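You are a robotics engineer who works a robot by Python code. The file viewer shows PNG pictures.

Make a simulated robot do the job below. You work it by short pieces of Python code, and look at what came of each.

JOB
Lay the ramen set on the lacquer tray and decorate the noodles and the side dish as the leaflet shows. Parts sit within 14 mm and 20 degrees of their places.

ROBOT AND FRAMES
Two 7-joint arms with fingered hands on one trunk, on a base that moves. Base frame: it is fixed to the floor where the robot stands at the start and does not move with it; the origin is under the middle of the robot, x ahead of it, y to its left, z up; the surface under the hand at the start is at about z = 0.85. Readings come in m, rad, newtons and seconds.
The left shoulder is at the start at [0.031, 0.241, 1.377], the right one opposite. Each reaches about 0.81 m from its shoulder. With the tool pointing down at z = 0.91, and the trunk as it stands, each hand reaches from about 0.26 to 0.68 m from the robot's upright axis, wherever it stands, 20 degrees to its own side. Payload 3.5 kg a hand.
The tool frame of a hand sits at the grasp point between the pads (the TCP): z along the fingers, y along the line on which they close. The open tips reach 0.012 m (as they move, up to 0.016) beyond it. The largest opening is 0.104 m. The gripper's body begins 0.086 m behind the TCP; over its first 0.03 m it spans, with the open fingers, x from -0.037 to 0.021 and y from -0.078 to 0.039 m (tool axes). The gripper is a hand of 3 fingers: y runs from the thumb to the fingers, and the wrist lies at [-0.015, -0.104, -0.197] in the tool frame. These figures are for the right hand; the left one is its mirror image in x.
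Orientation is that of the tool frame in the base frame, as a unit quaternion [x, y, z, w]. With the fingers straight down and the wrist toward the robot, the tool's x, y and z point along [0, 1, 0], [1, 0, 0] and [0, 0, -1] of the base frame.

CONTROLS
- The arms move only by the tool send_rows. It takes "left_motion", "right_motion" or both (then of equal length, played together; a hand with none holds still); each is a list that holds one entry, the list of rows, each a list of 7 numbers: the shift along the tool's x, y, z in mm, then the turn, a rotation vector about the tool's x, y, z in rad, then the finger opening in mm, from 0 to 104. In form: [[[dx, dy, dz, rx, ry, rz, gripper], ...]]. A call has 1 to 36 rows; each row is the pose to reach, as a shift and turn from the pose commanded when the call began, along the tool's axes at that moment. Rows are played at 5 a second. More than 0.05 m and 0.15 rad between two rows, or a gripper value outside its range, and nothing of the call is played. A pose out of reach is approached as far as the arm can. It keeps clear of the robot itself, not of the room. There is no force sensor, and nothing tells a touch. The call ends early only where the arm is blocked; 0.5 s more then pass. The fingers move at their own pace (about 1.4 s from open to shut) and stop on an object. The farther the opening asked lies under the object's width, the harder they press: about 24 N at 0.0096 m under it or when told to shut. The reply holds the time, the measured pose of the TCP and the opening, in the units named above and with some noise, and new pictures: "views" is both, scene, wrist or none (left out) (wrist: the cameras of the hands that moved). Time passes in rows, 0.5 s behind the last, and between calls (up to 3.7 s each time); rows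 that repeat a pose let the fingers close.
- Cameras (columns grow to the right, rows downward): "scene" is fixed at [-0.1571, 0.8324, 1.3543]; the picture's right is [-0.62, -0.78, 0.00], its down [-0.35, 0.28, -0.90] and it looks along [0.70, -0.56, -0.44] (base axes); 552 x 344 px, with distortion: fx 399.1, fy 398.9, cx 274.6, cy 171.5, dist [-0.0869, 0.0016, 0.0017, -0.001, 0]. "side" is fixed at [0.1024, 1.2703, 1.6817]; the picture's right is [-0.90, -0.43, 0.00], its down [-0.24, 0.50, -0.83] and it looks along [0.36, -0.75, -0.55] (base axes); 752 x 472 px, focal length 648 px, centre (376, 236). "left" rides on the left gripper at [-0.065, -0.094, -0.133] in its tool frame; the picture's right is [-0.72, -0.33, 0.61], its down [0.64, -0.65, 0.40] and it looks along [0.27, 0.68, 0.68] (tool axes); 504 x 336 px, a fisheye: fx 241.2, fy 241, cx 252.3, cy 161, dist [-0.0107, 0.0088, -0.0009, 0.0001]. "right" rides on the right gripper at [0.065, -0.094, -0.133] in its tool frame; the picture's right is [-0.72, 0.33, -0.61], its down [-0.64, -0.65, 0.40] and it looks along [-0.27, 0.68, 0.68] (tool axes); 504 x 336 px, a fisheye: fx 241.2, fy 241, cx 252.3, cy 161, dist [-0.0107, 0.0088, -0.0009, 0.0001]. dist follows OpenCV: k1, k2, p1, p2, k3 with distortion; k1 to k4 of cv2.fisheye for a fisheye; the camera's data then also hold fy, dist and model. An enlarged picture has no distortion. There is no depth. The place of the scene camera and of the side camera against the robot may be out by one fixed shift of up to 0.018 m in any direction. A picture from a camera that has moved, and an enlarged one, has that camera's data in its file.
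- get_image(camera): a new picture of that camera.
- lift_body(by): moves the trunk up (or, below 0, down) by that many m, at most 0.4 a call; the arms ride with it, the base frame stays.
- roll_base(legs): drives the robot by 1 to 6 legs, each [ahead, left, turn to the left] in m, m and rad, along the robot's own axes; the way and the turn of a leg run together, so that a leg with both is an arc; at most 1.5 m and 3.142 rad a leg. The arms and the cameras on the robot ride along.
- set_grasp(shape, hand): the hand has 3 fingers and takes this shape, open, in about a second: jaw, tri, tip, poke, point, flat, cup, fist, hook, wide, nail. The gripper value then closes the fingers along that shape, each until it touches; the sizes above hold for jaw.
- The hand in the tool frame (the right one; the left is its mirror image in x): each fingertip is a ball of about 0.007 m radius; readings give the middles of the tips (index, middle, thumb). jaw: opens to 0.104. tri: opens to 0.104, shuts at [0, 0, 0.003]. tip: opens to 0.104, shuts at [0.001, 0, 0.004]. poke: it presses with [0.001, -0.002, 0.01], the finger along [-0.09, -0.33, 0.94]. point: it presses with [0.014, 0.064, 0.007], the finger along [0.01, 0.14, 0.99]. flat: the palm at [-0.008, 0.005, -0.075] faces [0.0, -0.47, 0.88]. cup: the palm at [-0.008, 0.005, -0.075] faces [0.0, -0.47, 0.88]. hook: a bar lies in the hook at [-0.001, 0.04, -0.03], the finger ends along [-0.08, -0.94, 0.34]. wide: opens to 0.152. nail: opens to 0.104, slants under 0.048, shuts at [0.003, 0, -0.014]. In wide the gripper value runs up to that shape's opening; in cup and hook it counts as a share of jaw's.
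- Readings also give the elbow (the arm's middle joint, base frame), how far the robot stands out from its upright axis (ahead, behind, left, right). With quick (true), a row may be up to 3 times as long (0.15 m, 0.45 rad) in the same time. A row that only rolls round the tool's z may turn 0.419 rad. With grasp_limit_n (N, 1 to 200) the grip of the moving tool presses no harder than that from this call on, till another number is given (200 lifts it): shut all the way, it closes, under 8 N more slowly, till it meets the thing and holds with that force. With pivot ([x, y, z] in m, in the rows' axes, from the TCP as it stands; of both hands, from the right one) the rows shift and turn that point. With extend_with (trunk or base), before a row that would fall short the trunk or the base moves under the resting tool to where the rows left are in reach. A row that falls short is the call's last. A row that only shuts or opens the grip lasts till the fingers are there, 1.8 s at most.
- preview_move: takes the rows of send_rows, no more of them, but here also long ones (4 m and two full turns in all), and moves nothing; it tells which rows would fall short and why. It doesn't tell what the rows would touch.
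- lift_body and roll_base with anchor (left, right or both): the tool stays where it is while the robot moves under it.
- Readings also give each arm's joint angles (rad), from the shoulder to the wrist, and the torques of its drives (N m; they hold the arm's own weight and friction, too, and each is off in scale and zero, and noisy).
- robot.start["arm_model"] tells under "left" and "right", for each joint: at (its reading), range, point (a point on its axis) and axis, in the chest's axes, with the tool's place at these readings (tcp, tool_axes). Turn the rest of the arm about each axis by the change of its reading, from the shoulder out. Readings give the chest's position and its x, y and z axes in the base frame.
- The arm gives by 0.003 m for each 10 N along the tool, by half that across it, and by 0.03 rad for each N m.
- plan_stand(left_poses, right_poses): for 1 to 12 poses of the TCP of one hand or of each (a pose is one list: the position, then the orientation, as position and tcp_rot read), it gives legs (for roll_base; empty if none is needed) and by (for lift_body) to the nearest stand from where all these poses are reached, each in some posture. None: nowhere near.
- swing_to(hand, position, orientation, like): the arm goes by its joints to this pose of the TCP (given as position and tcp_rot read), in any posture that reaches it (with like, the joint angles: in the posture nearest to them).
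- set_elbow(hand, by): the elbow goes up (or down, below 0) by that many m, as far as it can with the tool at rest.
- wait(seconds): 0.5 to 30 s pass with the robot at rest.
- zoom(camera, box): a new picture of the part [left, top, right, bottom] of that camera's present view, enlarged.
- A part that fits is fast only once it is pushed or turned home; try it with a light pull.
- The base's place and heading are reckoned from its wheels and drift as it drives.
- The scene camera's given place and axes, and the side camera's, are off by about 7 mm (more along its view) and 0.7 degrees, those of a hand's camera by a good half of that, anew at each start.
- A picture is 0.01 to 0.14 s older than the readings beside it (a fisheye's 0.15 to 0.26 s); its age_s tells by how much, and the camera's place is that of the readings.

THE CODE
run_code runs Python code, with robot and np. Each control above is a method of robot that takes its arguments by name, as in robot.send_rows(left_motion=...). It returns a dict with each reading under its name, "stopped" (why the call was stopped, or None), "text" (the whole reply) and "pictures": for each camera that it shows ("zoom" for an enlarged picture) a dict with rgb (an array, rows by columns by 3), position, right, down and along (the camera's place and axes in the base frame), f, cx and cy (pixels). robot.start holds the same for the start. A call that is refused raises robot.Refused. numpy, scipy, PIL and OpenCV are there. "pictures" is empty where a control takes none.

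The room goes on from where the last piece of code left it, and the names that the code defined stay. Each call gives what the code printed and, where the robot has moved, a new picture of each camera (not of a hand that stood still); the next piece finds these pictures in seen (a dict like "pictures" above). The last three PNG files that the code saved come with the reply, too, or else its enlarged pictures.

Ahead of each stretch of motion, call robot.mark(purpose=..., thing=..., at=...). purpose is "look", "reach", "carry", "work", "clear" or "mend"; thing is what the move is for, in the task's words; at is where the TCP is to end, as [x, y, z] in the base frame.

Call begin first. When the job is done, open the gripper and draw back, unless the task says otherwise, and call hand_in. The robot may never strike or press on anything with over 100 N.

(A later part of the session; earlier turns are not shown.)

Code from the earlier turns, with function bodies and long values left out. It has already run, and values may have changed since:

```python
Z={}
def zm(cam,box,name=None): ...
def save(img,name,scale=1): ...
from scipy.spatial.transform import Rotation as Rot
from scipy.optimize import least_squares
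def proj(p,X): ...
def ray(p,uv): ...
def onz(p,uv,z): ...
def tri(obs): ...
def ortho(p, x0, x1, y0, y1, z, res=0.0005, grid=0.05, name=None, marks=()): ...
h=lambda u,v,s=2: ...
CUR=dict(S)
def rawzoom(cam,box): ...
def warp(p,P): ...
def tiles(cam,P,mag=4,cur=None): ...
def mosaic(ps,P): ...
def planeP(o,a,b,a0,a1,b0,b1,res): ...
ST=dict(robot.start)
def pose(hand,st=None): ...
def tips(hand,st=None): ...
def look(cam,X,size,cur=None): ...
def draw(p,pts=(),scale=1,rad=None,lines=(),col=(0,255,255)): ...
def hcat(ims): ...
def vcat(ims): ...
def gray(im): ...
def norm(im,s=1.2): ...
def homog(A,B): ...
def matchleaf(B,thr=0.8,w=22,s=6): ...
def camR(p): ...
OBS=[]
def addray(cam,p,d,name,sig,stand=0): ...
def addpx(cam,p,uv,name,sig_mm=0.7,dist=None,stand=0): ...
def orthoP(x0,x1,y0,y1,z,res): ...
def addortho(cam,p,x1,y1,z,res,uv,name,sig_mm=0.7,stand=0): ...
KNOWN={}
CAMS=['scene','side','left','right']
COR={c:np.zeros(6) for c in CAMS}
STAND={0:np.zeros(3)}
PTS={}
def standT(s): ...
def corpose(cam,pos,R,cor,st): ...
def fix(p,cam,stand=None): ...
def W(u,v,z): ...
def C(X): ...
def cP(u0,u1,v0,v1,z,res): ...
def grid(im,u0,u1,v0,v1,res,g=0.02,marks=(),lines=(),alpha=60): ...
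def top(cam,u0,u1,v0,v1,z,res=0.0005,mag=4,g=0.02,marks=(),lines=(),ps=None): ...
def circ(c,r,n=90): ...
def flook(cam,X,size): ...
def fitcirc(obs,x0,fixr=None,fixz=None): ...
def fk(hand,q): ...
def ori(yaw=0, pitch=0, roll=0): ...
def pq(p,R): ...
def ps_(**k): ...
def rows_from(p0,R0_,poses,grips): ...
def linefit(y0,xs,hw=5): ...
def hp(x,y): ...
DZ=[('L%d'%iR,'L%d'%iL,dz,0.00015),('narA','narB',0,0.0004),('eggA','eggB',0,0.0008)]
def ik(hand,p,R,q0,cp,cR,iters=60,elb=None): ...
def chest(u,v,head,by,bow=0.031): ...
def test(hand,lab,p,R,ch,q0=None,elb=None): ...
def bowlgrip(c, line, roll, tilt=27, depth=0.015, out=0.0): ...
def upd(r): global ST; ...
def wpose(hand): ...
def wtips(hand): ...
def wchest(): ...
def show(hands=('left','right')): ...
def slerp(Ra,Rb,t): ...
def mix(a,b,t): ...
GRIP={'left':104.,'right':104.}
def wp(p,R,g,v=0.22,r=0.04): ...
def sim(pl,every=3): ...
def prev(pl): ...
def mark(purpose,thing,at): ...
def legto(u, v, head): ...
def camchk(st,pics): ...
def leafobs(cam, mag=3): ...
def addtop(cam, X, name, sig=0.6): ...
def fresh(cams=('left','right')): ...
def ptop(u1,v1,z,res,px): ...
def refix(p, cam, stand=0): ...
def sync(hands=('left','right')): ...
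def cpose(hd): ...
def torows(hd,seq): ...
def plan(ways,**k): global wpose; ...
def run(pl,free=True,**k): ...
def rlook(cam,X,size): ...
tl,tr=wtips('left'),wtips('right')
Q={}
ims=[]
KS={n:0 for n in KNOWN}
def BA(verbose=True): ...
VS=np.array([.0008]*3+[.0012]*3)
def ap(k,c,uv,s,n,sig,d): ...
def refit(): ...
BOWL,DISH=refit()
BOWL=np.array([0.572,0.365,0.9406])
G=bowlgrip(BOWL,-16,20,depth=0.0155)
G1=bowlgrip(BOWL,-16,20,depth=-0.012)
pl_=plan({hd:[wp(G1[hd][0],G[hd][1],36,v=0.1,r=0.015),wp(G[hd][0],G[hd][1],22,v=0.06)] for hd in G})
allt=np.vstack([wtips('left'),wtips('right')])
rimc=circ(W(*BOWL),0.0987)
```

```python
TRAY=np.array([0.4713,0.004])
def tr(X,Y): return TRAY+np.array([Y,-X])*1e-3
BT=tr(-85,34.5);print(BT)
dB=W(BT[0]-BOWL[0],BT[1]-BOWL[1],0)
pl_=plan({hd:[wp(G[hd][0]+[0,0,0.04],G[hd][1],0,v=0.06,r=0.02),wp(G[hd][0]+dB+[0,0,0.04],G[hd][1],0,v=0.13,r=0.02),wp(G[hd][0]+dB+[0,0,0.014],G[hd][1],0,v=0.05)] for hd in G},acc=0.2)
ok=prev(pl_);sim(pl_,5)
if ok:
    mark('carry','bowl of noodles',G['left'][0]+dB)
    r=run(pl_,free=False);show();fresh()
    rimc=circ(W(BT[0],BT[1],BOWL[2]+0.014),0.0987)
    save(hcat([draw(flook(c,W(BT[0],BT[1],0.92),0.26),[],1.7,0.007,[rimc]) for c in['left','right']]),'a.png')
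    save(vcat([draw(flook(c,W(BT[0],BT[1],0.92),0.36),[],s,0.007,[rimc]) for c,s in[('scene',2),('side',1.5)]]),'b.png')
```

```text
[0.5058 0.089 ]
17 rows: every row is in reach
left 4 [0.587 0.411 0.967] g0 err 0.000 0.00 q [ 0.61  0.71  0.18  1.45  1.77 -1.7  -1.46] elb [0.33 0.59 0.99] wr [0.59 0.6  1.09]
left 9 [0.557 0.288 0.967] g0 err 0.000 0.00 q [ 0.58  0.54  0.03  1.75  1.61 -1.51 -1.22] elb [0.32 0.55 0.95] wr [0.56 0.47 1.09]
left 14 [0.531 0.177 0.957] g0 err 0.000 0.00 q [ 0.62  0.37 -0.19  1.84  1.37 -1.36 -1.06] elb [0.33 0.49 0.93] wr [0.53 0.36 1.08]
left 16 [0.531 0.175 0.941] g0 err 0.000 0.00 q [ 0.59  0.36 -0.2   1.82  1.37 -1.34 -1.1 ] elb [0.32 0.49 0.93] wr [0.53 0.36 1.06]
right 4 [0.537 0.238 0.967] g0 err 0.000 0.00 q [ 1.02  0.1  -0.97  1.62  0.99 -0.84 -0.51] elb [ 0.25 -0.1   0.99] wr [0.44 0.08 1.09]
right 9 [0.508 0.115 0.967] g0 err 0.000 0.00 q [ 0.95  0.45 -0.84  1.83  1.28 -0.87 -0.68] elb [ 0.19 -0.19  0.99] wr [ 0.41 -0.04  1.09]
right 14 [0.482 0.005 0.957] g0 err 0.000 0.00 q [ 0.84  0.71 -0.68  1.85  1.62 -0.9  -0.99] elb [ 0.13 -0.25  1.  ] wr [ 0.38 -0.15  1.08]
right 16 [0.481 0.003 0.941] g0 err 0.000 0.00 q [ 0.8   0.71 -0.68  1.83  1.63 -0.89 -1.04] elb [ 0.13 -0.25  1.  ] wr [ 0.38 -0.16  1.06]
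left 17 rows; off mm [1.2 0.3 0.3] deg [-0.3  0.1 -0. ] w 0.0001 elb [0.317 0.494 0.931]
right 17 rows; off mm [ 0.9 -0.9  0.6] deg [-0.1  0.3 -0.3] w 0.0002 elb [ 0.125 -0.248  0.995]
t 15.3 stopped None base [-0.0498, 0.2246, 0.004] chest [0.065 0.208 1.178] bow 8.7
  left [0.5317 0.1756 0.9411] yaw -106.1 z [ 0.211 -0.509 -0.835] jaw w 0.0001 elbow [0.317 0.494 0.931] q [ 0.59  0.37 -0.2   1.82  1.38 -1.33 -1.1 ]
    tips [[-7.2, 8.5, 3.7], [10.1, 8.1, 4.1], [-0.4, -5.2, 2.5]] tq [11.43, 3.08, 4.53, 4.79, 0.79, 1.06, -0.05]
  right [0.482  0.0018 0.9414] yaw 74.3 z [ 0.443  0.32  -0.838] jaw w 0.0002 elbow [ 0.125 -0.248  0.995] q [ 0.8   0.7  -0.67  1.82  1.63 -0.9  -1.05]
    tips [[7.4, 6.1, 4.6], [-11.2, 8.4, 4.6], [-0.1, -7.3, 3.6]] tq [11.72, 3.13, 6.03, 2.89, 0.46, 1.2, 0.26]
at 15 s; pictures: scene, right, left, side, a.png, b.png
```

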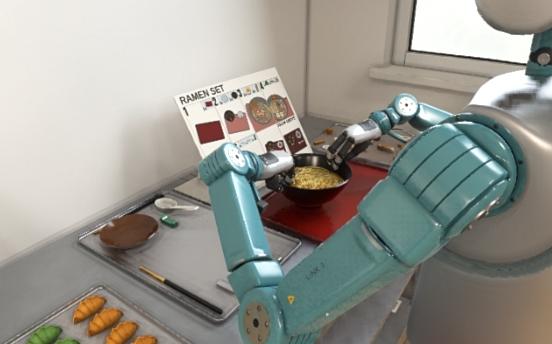

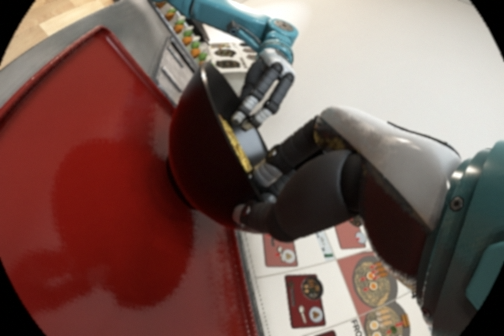

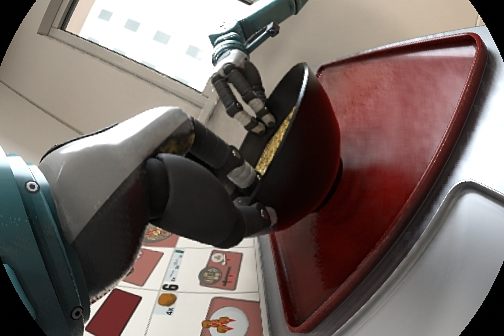

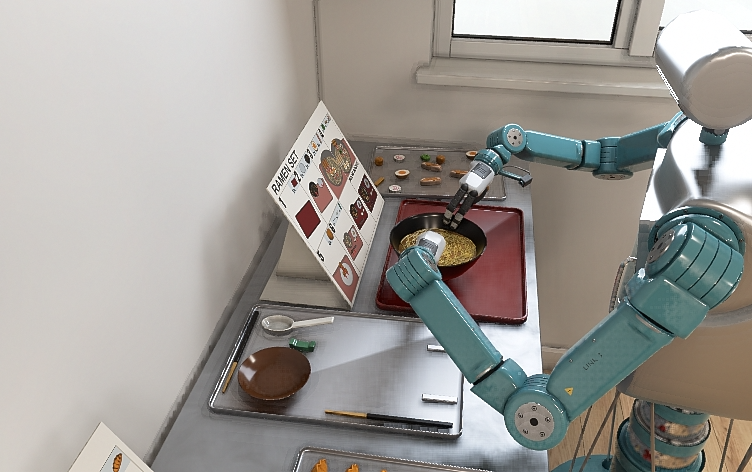

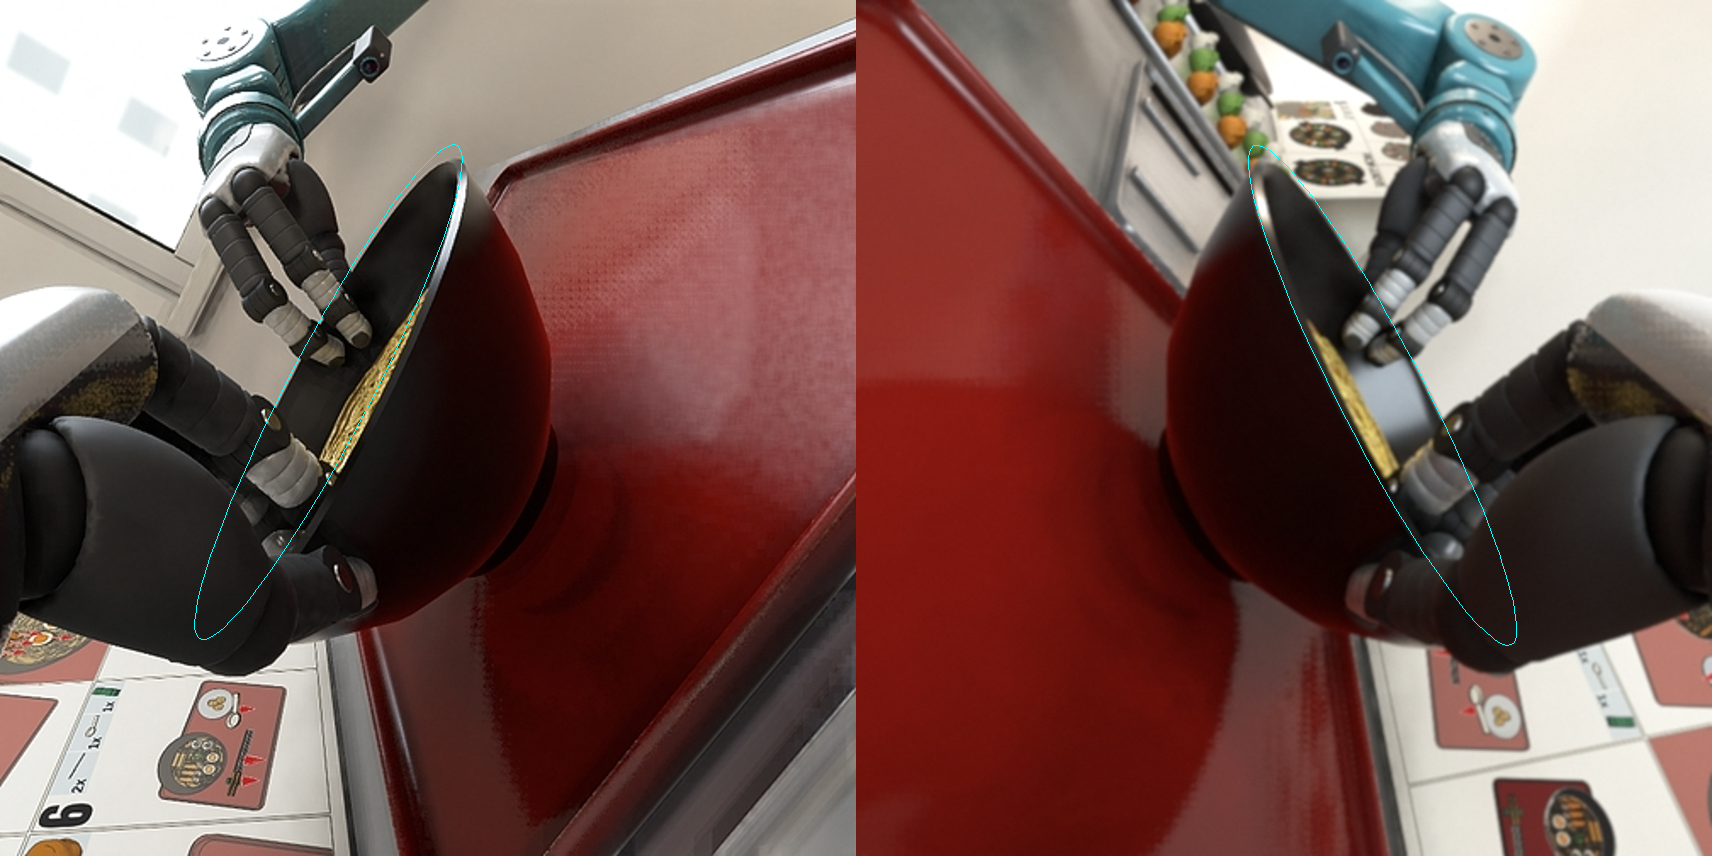

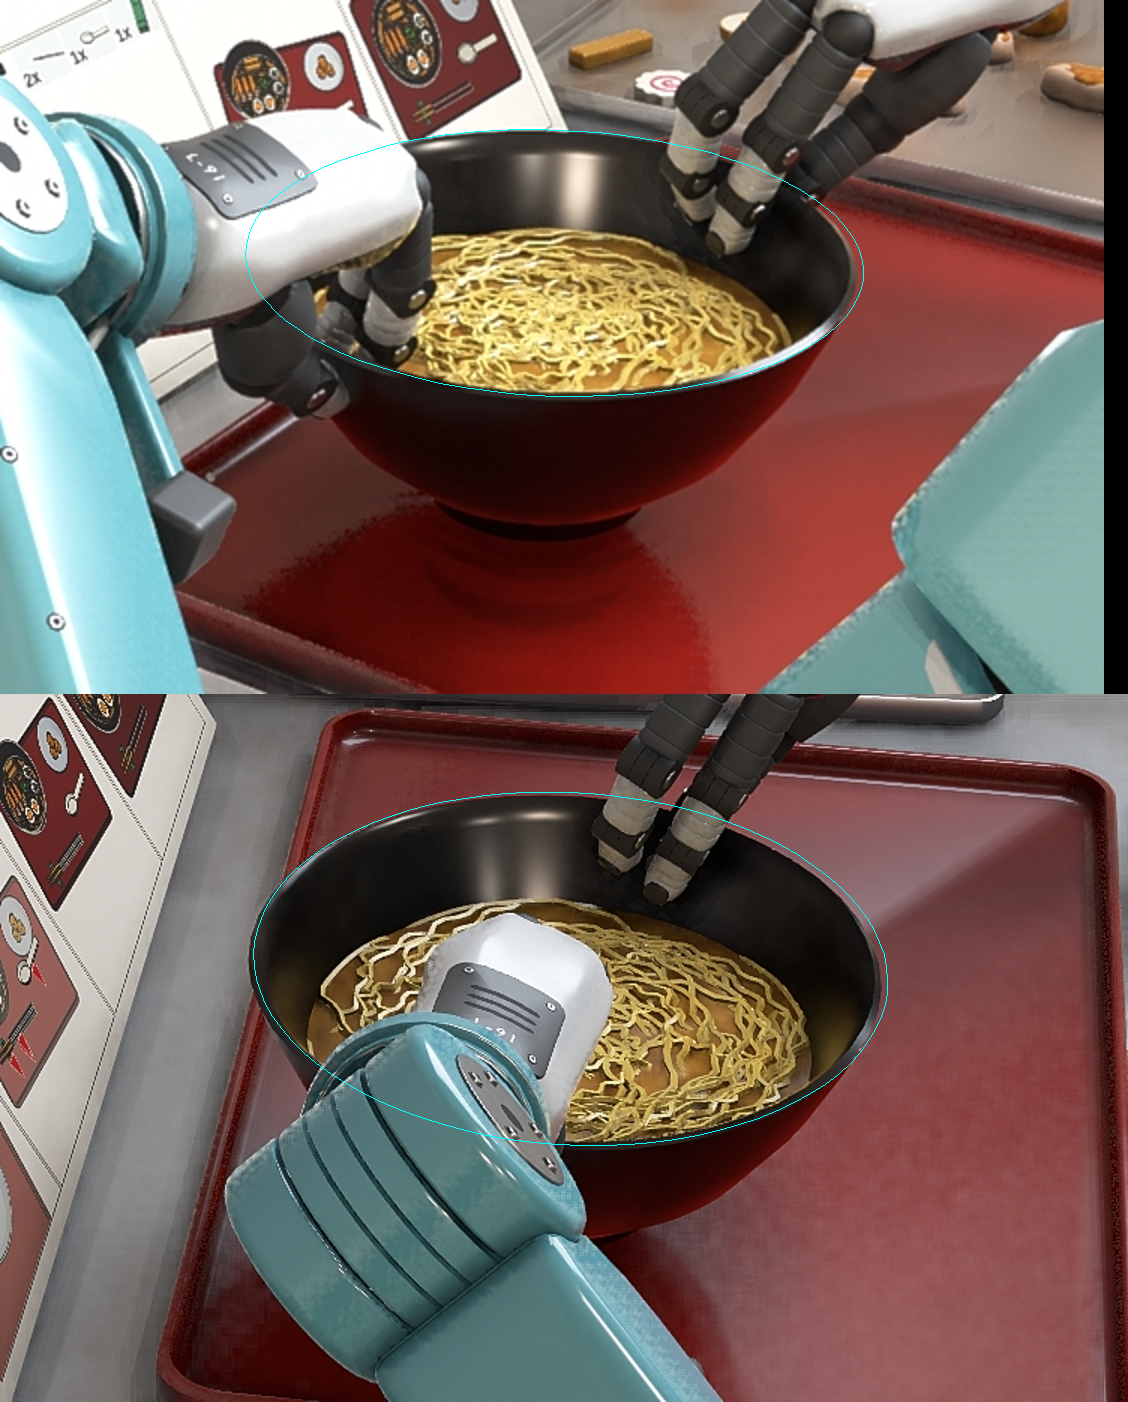

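```python
d2=dB+W(-0.002,0,-0.0005)
pl_=plan({hd:[wp(G[hd][0]+d2,G[hd][1],0,v=0.025)] for hd in G},acc=0.1)
for hd in pl_: pl_[hd]+=[(G[hd][0]+d2,G[hd][1],0.),(G[hd][0]+d2,G[hd][1],24.)]
r=run(pl_,free=False);show()
def prevgo(pl,**k):
    if prev(pl): return run(pl,**k)
    print('NOT RUN')
RH=W(0.37,-0.30,1.01)
ways={'left':[wp(G1['left'][0]+d2,G['left'][1],38,v=0.08,r=0.015),wp(G['left'][0]+d2+[0,0,0.085],G['left'][1],60,v=0.18,r=0.05),wp(W(0.66,0.39,1.0),ori(-30,5),104,r=0.06),wp(W(DISH[0],DISH[1],0.945),ori(-10),104)],
'right':[wp(G1['right'][0]+d2,G['right'][1],38),wp(G['right'][0]+d2+[0,0,0.085],G['right'][1],50),wp(W(0.40,-0.22,1.02),ori(10,5),76),wp(RH,ori(-12),80)]}
pl_=plan(ways);prev(pl_);sim(pl_)
```

```text
left 6 rows; off mm [-0.5  1.  -0.1] deg [-0.2  0.2  0. ] w 0.0247 elb [0.309 0.495 0.926]
right 6 rows; off mm [ 1.8 -2.1 -0.1] deg [-0.   0.2 -0.2] w 0.0255 elb [ 0.124 -0.244  0.99 ]
t 17.5 stopped None base [-0.0498, 0.2246, 0.004] chest [0.065 0.208 1.178] bow 8.7
  left [0.5281 0.1763 0.9262] yaw -106.1 z [ 0.214 -0.507 -0.835] jaw w 0.0247 elbow [0.309 0.495 0.926] q [ 0.56  0.37 -0.21  1.82  1.37 -1.31 -1.14]
    tips [[-5.4, 19.2, 4.1], [10.1, 18.0, 3.1], [-0.1, -19.5, 2.5]] tq [9.69, 1.68, 2.92, 4.49, 0.59, 0.6, 0.02]
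  right [4.808e-01 7.000e-04 9.262e-01] yaw 74.2 z [ 0.443  0.317 -0.838] jaw w 0.0255 elbow [ 0.124 -0.244  0.99 ] q [ 0.77  0.7  -0.67  1.8   1.64 -0.89 -1.09]
    tips [[6.5, 20.0, 4.6], [-11.2, 19.8, 4.1], [0.1, -18.6, 3.1]] tq [10.08, 2.69, 4.45, 2.65, 0.51, 0.72, 0.22]
17 rows: every row is in reach
left 2 [0.53  0.18  0.989] g52 err 0.000 0.00 q [ 0.68  0.39 -0.19  1.88  1.39 -1.39 -0.97] elb [0.34 0.49 0.95] wr [0.53 0.37 1.11]
left 5 [0.566 0.236 1.008] g72 err 0.000 0.00 q [ 0.7   0.49 -0.11  1.95  1.24 -1.41 -0.61] elb [0.35 0.52 0.96] wr [0.52 0.41 1.15]
left 8 [0.605 0.301 1.005] g86 err 0.000 0.00 q [ 0.72  0.57 -0.06  1.94  1.06 -1.47 -0.31] elb [0.35 0.54 0.97] wr [0.53 0.44 1.16]
left 11 [0.645 0.365 1.001] g99 err 0.000 0.00 q [ 0.8   0.62 -0.07  1.83  0.87 -1.57 -0.06] elb [0.36 0.55 1.  ] wr [0.55 0.46 1.18]
left 14 [0.721 0.418 0.964] g104 err 0.000 0.00 q [ 0.95  0.59 -0.16  1.46  0.62 -1.5   0.06] elb [0.39 0.54 1.02] wr [0.62 0.47 1.16]
left 16 [0.754 0.433 0.945] g104 err 0.000 0.00 q [ 1.03  0.55 -0.2   1.24  0.52 -1.42  0.09] elb [0.4  0.52 1.03] wr [0.65 0.47 1.14]
right 2 [ 0.478 -0.002  0.989] g46 err 0.000 0.00 q [ 0.88  0.73 -0.64  1.89  1.63 -0.95 -0.92] elb [ 0.13 -0.26  1.01] wr [ 0.38 -0.16  1.11]
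right 5 [ 0.457 -0.06   1.014] g57 err 0.000 0.00 q [ 0.9   0.92 -0.59  2.03  1.5  -0.95 -0.48] elb [ 0.1  -0.29  1.05] wr [ 0.34 -0.19  1.15]
right 8 [ 0.433 -0.127  1.016] g65 err 0.000 0.00 q [ 0.88  1.1  -0.54  2.09  1.41 -1.01 -0.14] elb [ 0.06 -0.31  1.08] wr [ 0.3  -0.22  1.18]
right 11 [ 0.409 -0.194  1.019] g73 err 0.000 0.00 q [ 0.9   1.23 -0.52  2.07  1.36 -1.13  0.12] elb [ 0.03 -0.32  1.11] wr [ 0.29 -0.24  1.2 ]
right 14 [ 0.381 -0.272  1.014] g79 err 0.000 0.00 q [ 0.87  1.36 -0.51  2.02  1.29 -1.21  0.38] elb [ 0.   -0.33  1.13] wr [ 0.27 -0.28  1.21]
right 16 [ 0.37 -0.3   1.01] g80 err 0.000 0.00 q [ 0.86  1.4  -0.51  1.99  1.26 -1.23  0.46] elb [-0.01 -0.33  1.14] wr [ 0.26 -0.29  1.21]
at 18 s; pictures: scene, right, left, side
```

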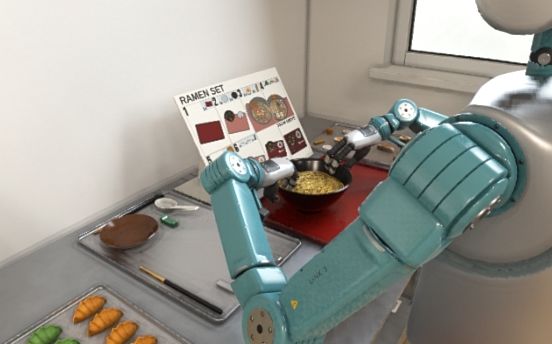

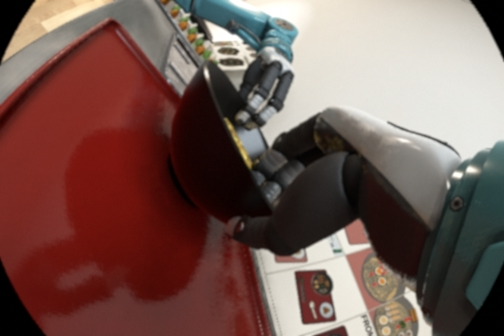

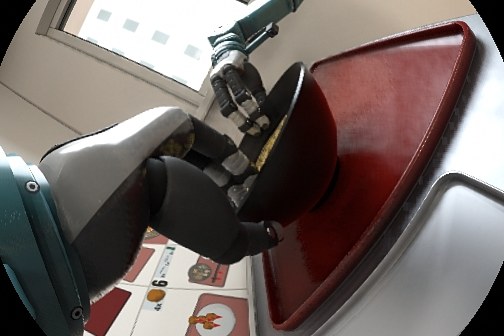

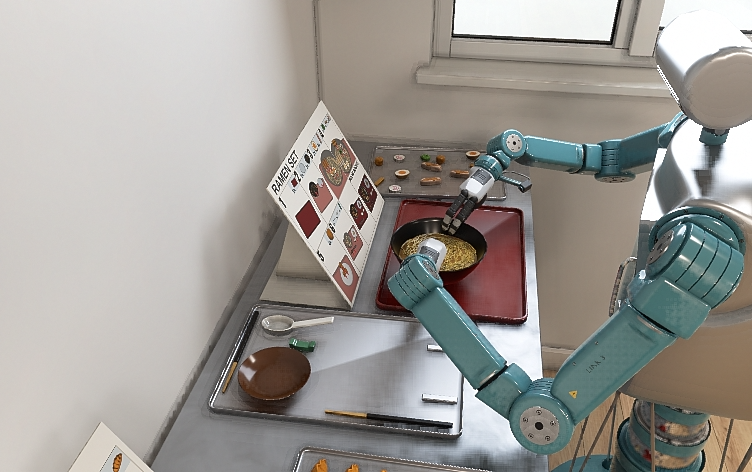

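```python
mark('reach','side dish',W(DISH[0],DISH[1],0.88))
ways['right'][-1]=wp(W(0.39,-0.27,1.01),ori(-12),80);ways['right'][-2]=wp(W(0.42,-0.20,1.02),ori(10,5),76)
r=run(plan(ways))
if not r['stopped']:
    r=upd(robot.set_grasp(shape='wide',hand='left'));GRIP['left']=152.;show();fresh()
    dc=circ(W(*DISH),0.0625)
    save(hcat([draw(flook('left',W(*DISH),0.24),wtips('left'),1.7,0.007,[dc]),draw(flook('side',W(*DISH)+[0,0,0.04],0.3),wtips('left'),1.3,0.007,[dc])]),'a.png')
    rimc=circ(W(BT[0],BT[1],BOWL[2]),0.0987)
    Z['b2side']=flook('side',W(BT[0],BT[1],0.92),0.3);Z['b2scene']=flook('scene',W(BT[0],BT[1],0.92),0.3)
    save(vcat([draw(Z['b2'+c],[],s,0.007,[rimc]) for c,s in[('scene',2),('side',1.5)]]),'b.png')
```

```text
left 17 rows; off mm [-0.5 -0.1 -0.6] deg [0.2 0.  0.1] w 0.1029 elb [0.404 0.521 1.029]
right 17 rows; off mm [ 2.2 -1.1  0.2] deg [-0.3  0.2 -0.4] w 0.0791 elb [ 0.028 -0.324  1.117]
t 22.3 stopped None base [-0.0498, 0.2246, 0.004] chest [0.065 0.208 1.178] bow 8.7
  left [0.7535 0.4327 0.9445] yaw -10.1 z [ 0.  0. -1.] wide w 0.1504 elbow [0.402 0.521 1.03 ] q [ 1.03  0.55 -0.2   1.25  0.52 -1.42  0.09]
    tips [[-5.8, 80.8, -12.0], [11.2, 81.5, -10.8], [-1.1, -82.8, -14.1]] tq [13.93, 4.52, 3.17, 4.75, 0.01, 0.62, 0.01]
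  right [ 0.3923 -0.2708  1.01  ] yaw -11.6 z [ 0.005  0.003 -1.   ] jaw w 0.0791 elbow [ 0.028 -0.324  1.117] q [ 0.92  1.27 -0.53  2.01  1.16 -1.34  0.52]
    tips [[5.8, 46.9, 4.3], [-11.2, 46.6, 3.9], [-0.3, -47.8, 3.2]] tq [7.91, 6.47, 5.3, 0.13, -0.24, 0.69, 0.22]
at 22 s; pictures: scene, right, left, side, a.png, b.png
```

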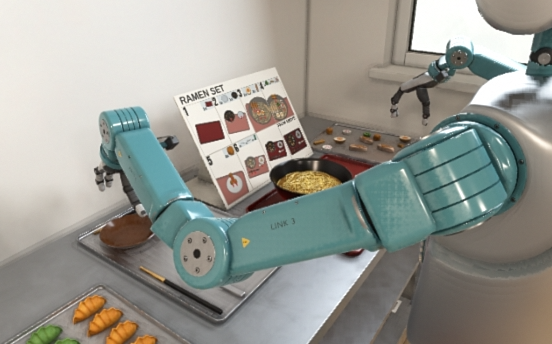

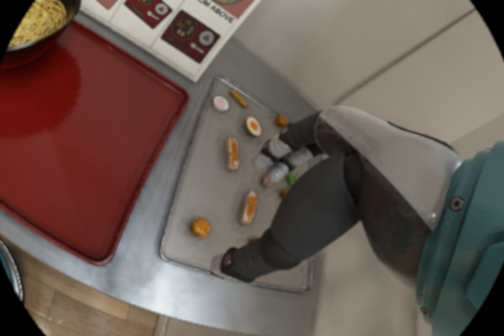

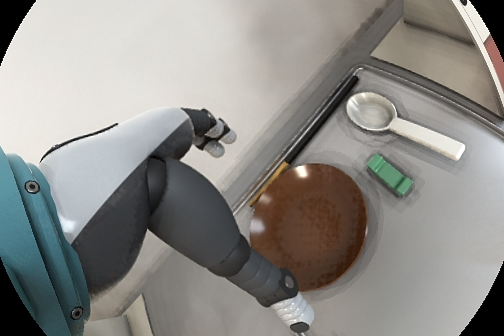

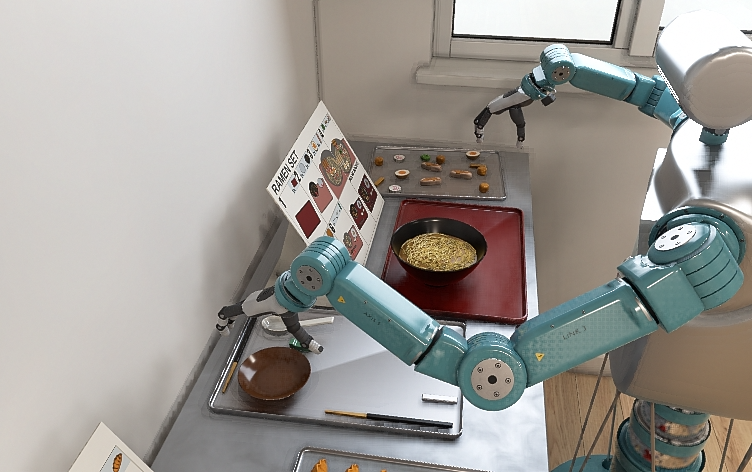

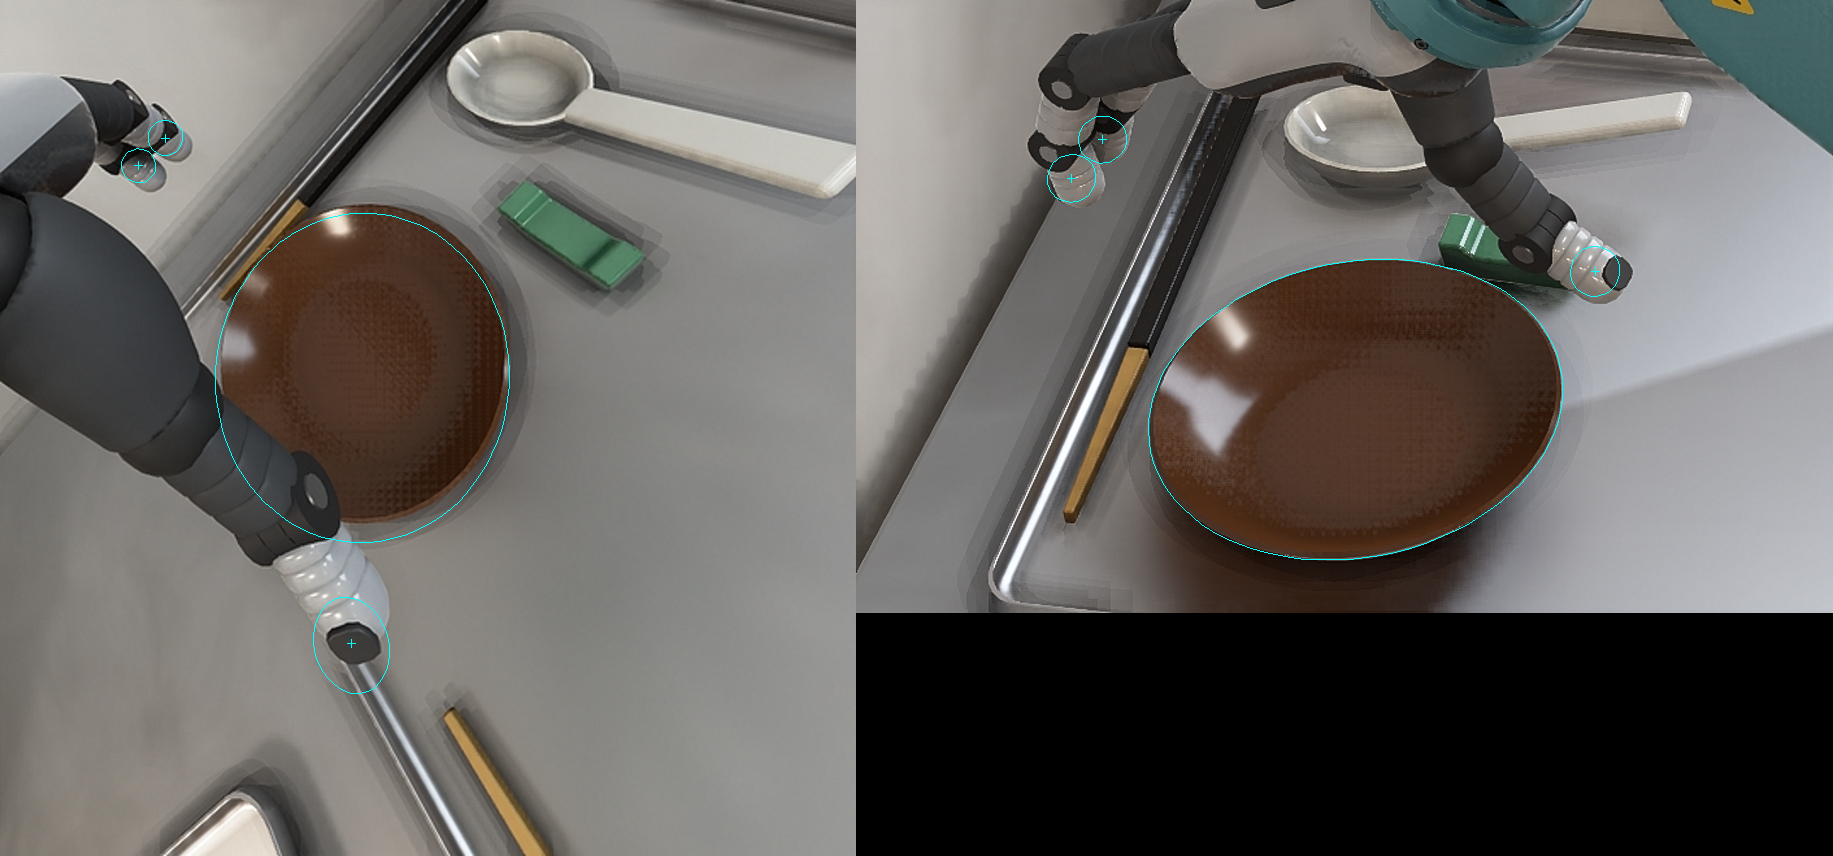

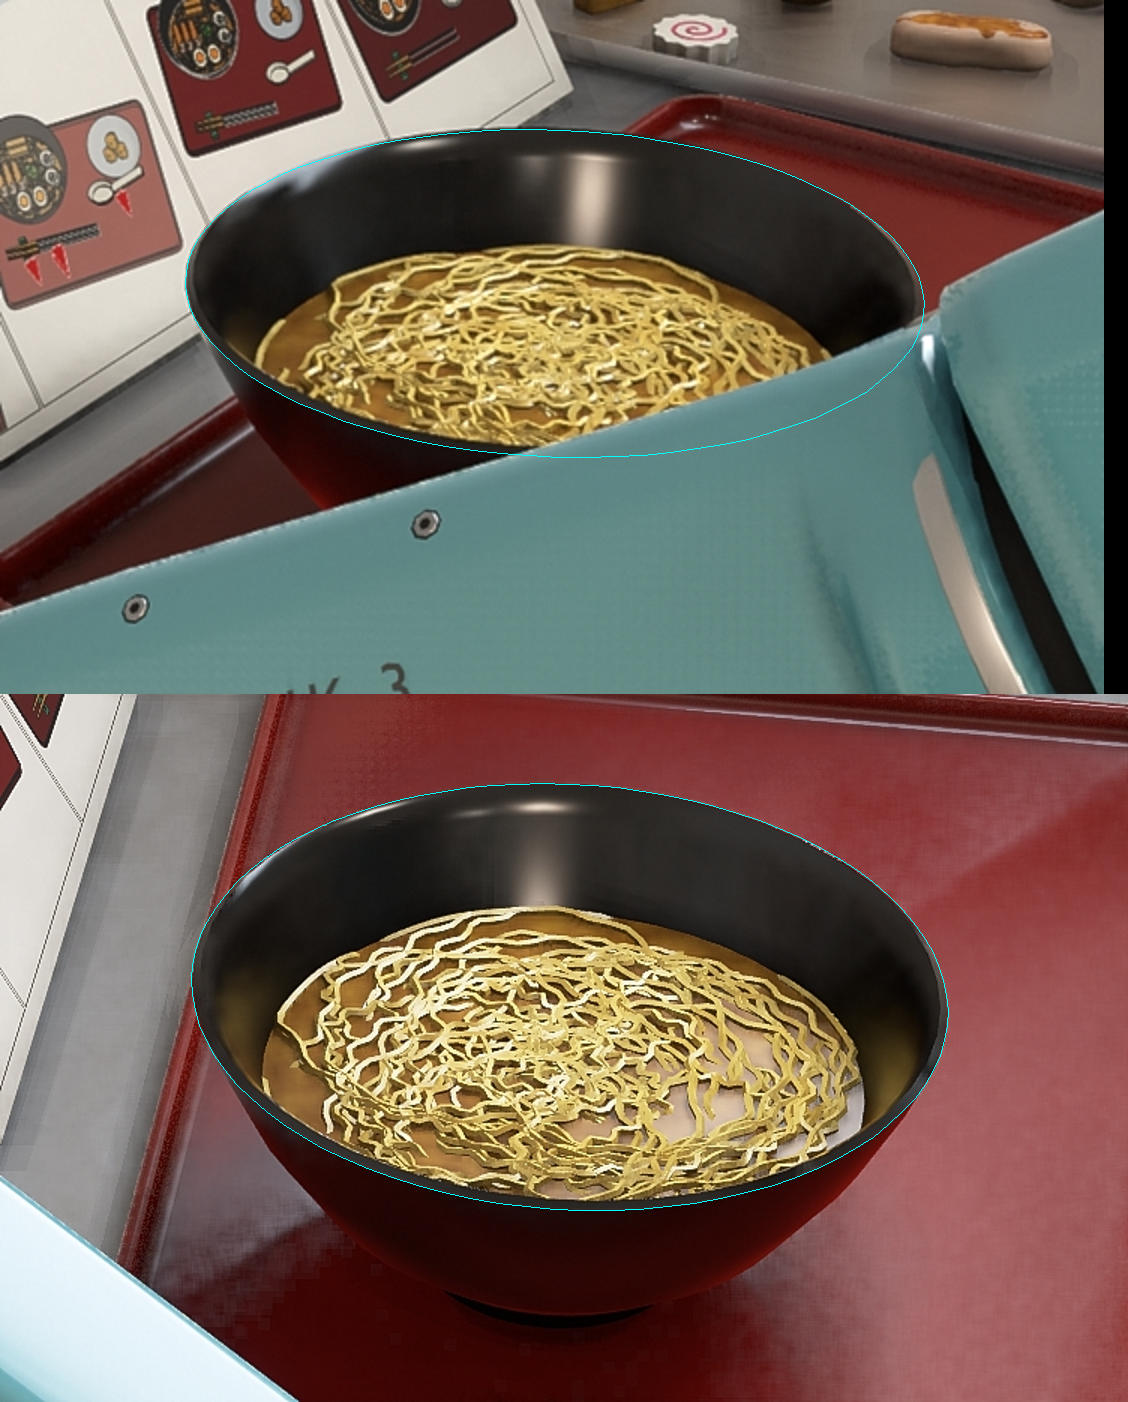

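```python
fresh();camchk(ST,CUR)
Q[20]=rlook('left',W(*DISH),0.17);save(draw(fix(Q[20],'left'),[],2,None,[dc]),'a.png')
ims=[top(c,0.66,0.88,0.24,0.52,0.862,0.0004,5,0.02) for c in['left','side','scene']]
save(hcat(ims[:2]),'b.png');save(ims[2],'c.png')
```

```text
left [ -64.3  -92.2 -132.3] [0.2698 0.6842 0.6775] [-0.7178 -0.3261  0.6152] fk [-0.9  0.6  0.9] cam in fk [ -64.6  -91.2 -131.7]
right [  65.3  -94.  -132. ] [-0.2683  0.6832  0.6792] [-0.7197  0.3267 -0.6128] fk [-1.  -1.1 -0.3] cam in fk [  66.3  -93.  -132.2]
at 22 s; pictures: a.png, b.png, c.png
```

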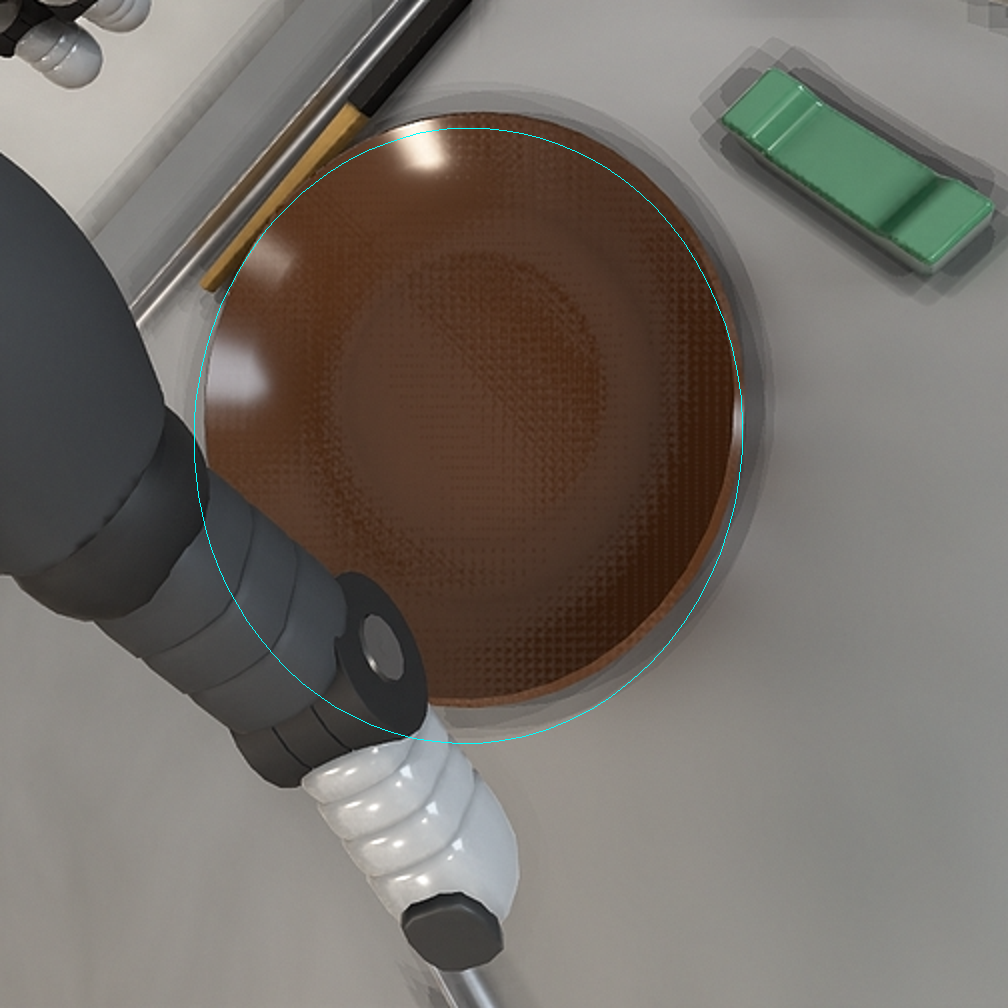

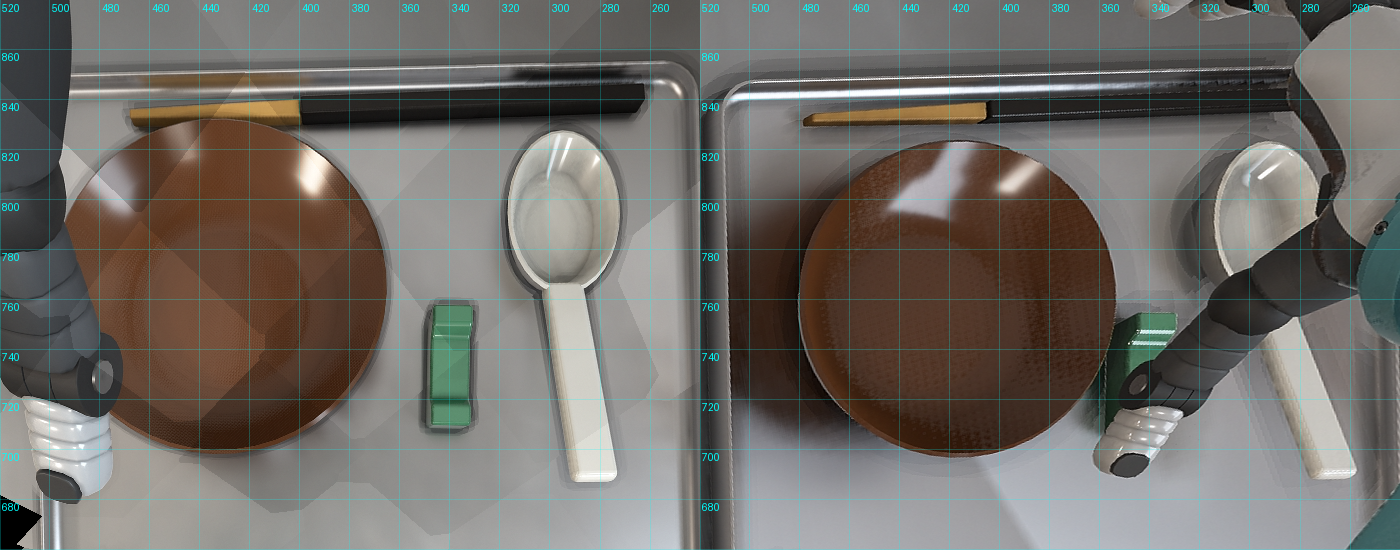

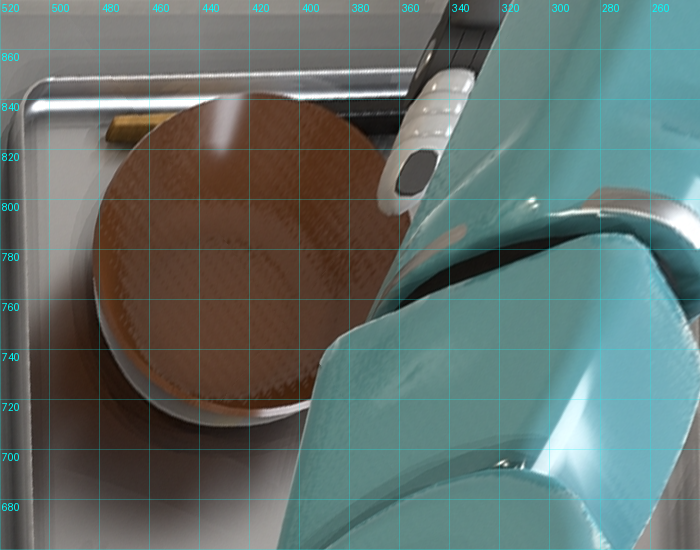

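```python
for c,dx,P_ in[('left',0,{'cBm':(300,104),'cBt':(131,112),'rf':(453,305),'spE':(595,479)}),('side',700,{'cBm':(986,108),'cBt':(808,117),'rf':(1158,313),'spE':(1337,475)}),('scene',0,{'cBt':(113,119)})]:
    for n,px in P_.items():addtop(c,ptop(0.88,0.52,0.862,0.0004,(px[0]-dx,px[1])),n,0.6)
for i,t in enumerate(tips('left')):KNOWN['wl%d'%i]=t;KS['wl%d'%i]=1
Q[21]=rlook('left',PTS['cAt'],0.05);Q[22]=rlook('side',wtips('left').mean(0),0.22);Q[23]=rlook('scene',wtips('left').mean(0),0.22)
save(vcat([hcat([draw(fix(Q[21],'left'),[PTS['cAt']]),draw(fix(Q[22],'side'),wtips('left'),1.3,0.007)]),draw(fix(Q[23],'scene'),wtips('left'),2,0.007)]),'a.png')
print(leafobs('right'))
```

```text
27
at 22 s; pictures: a.png
```

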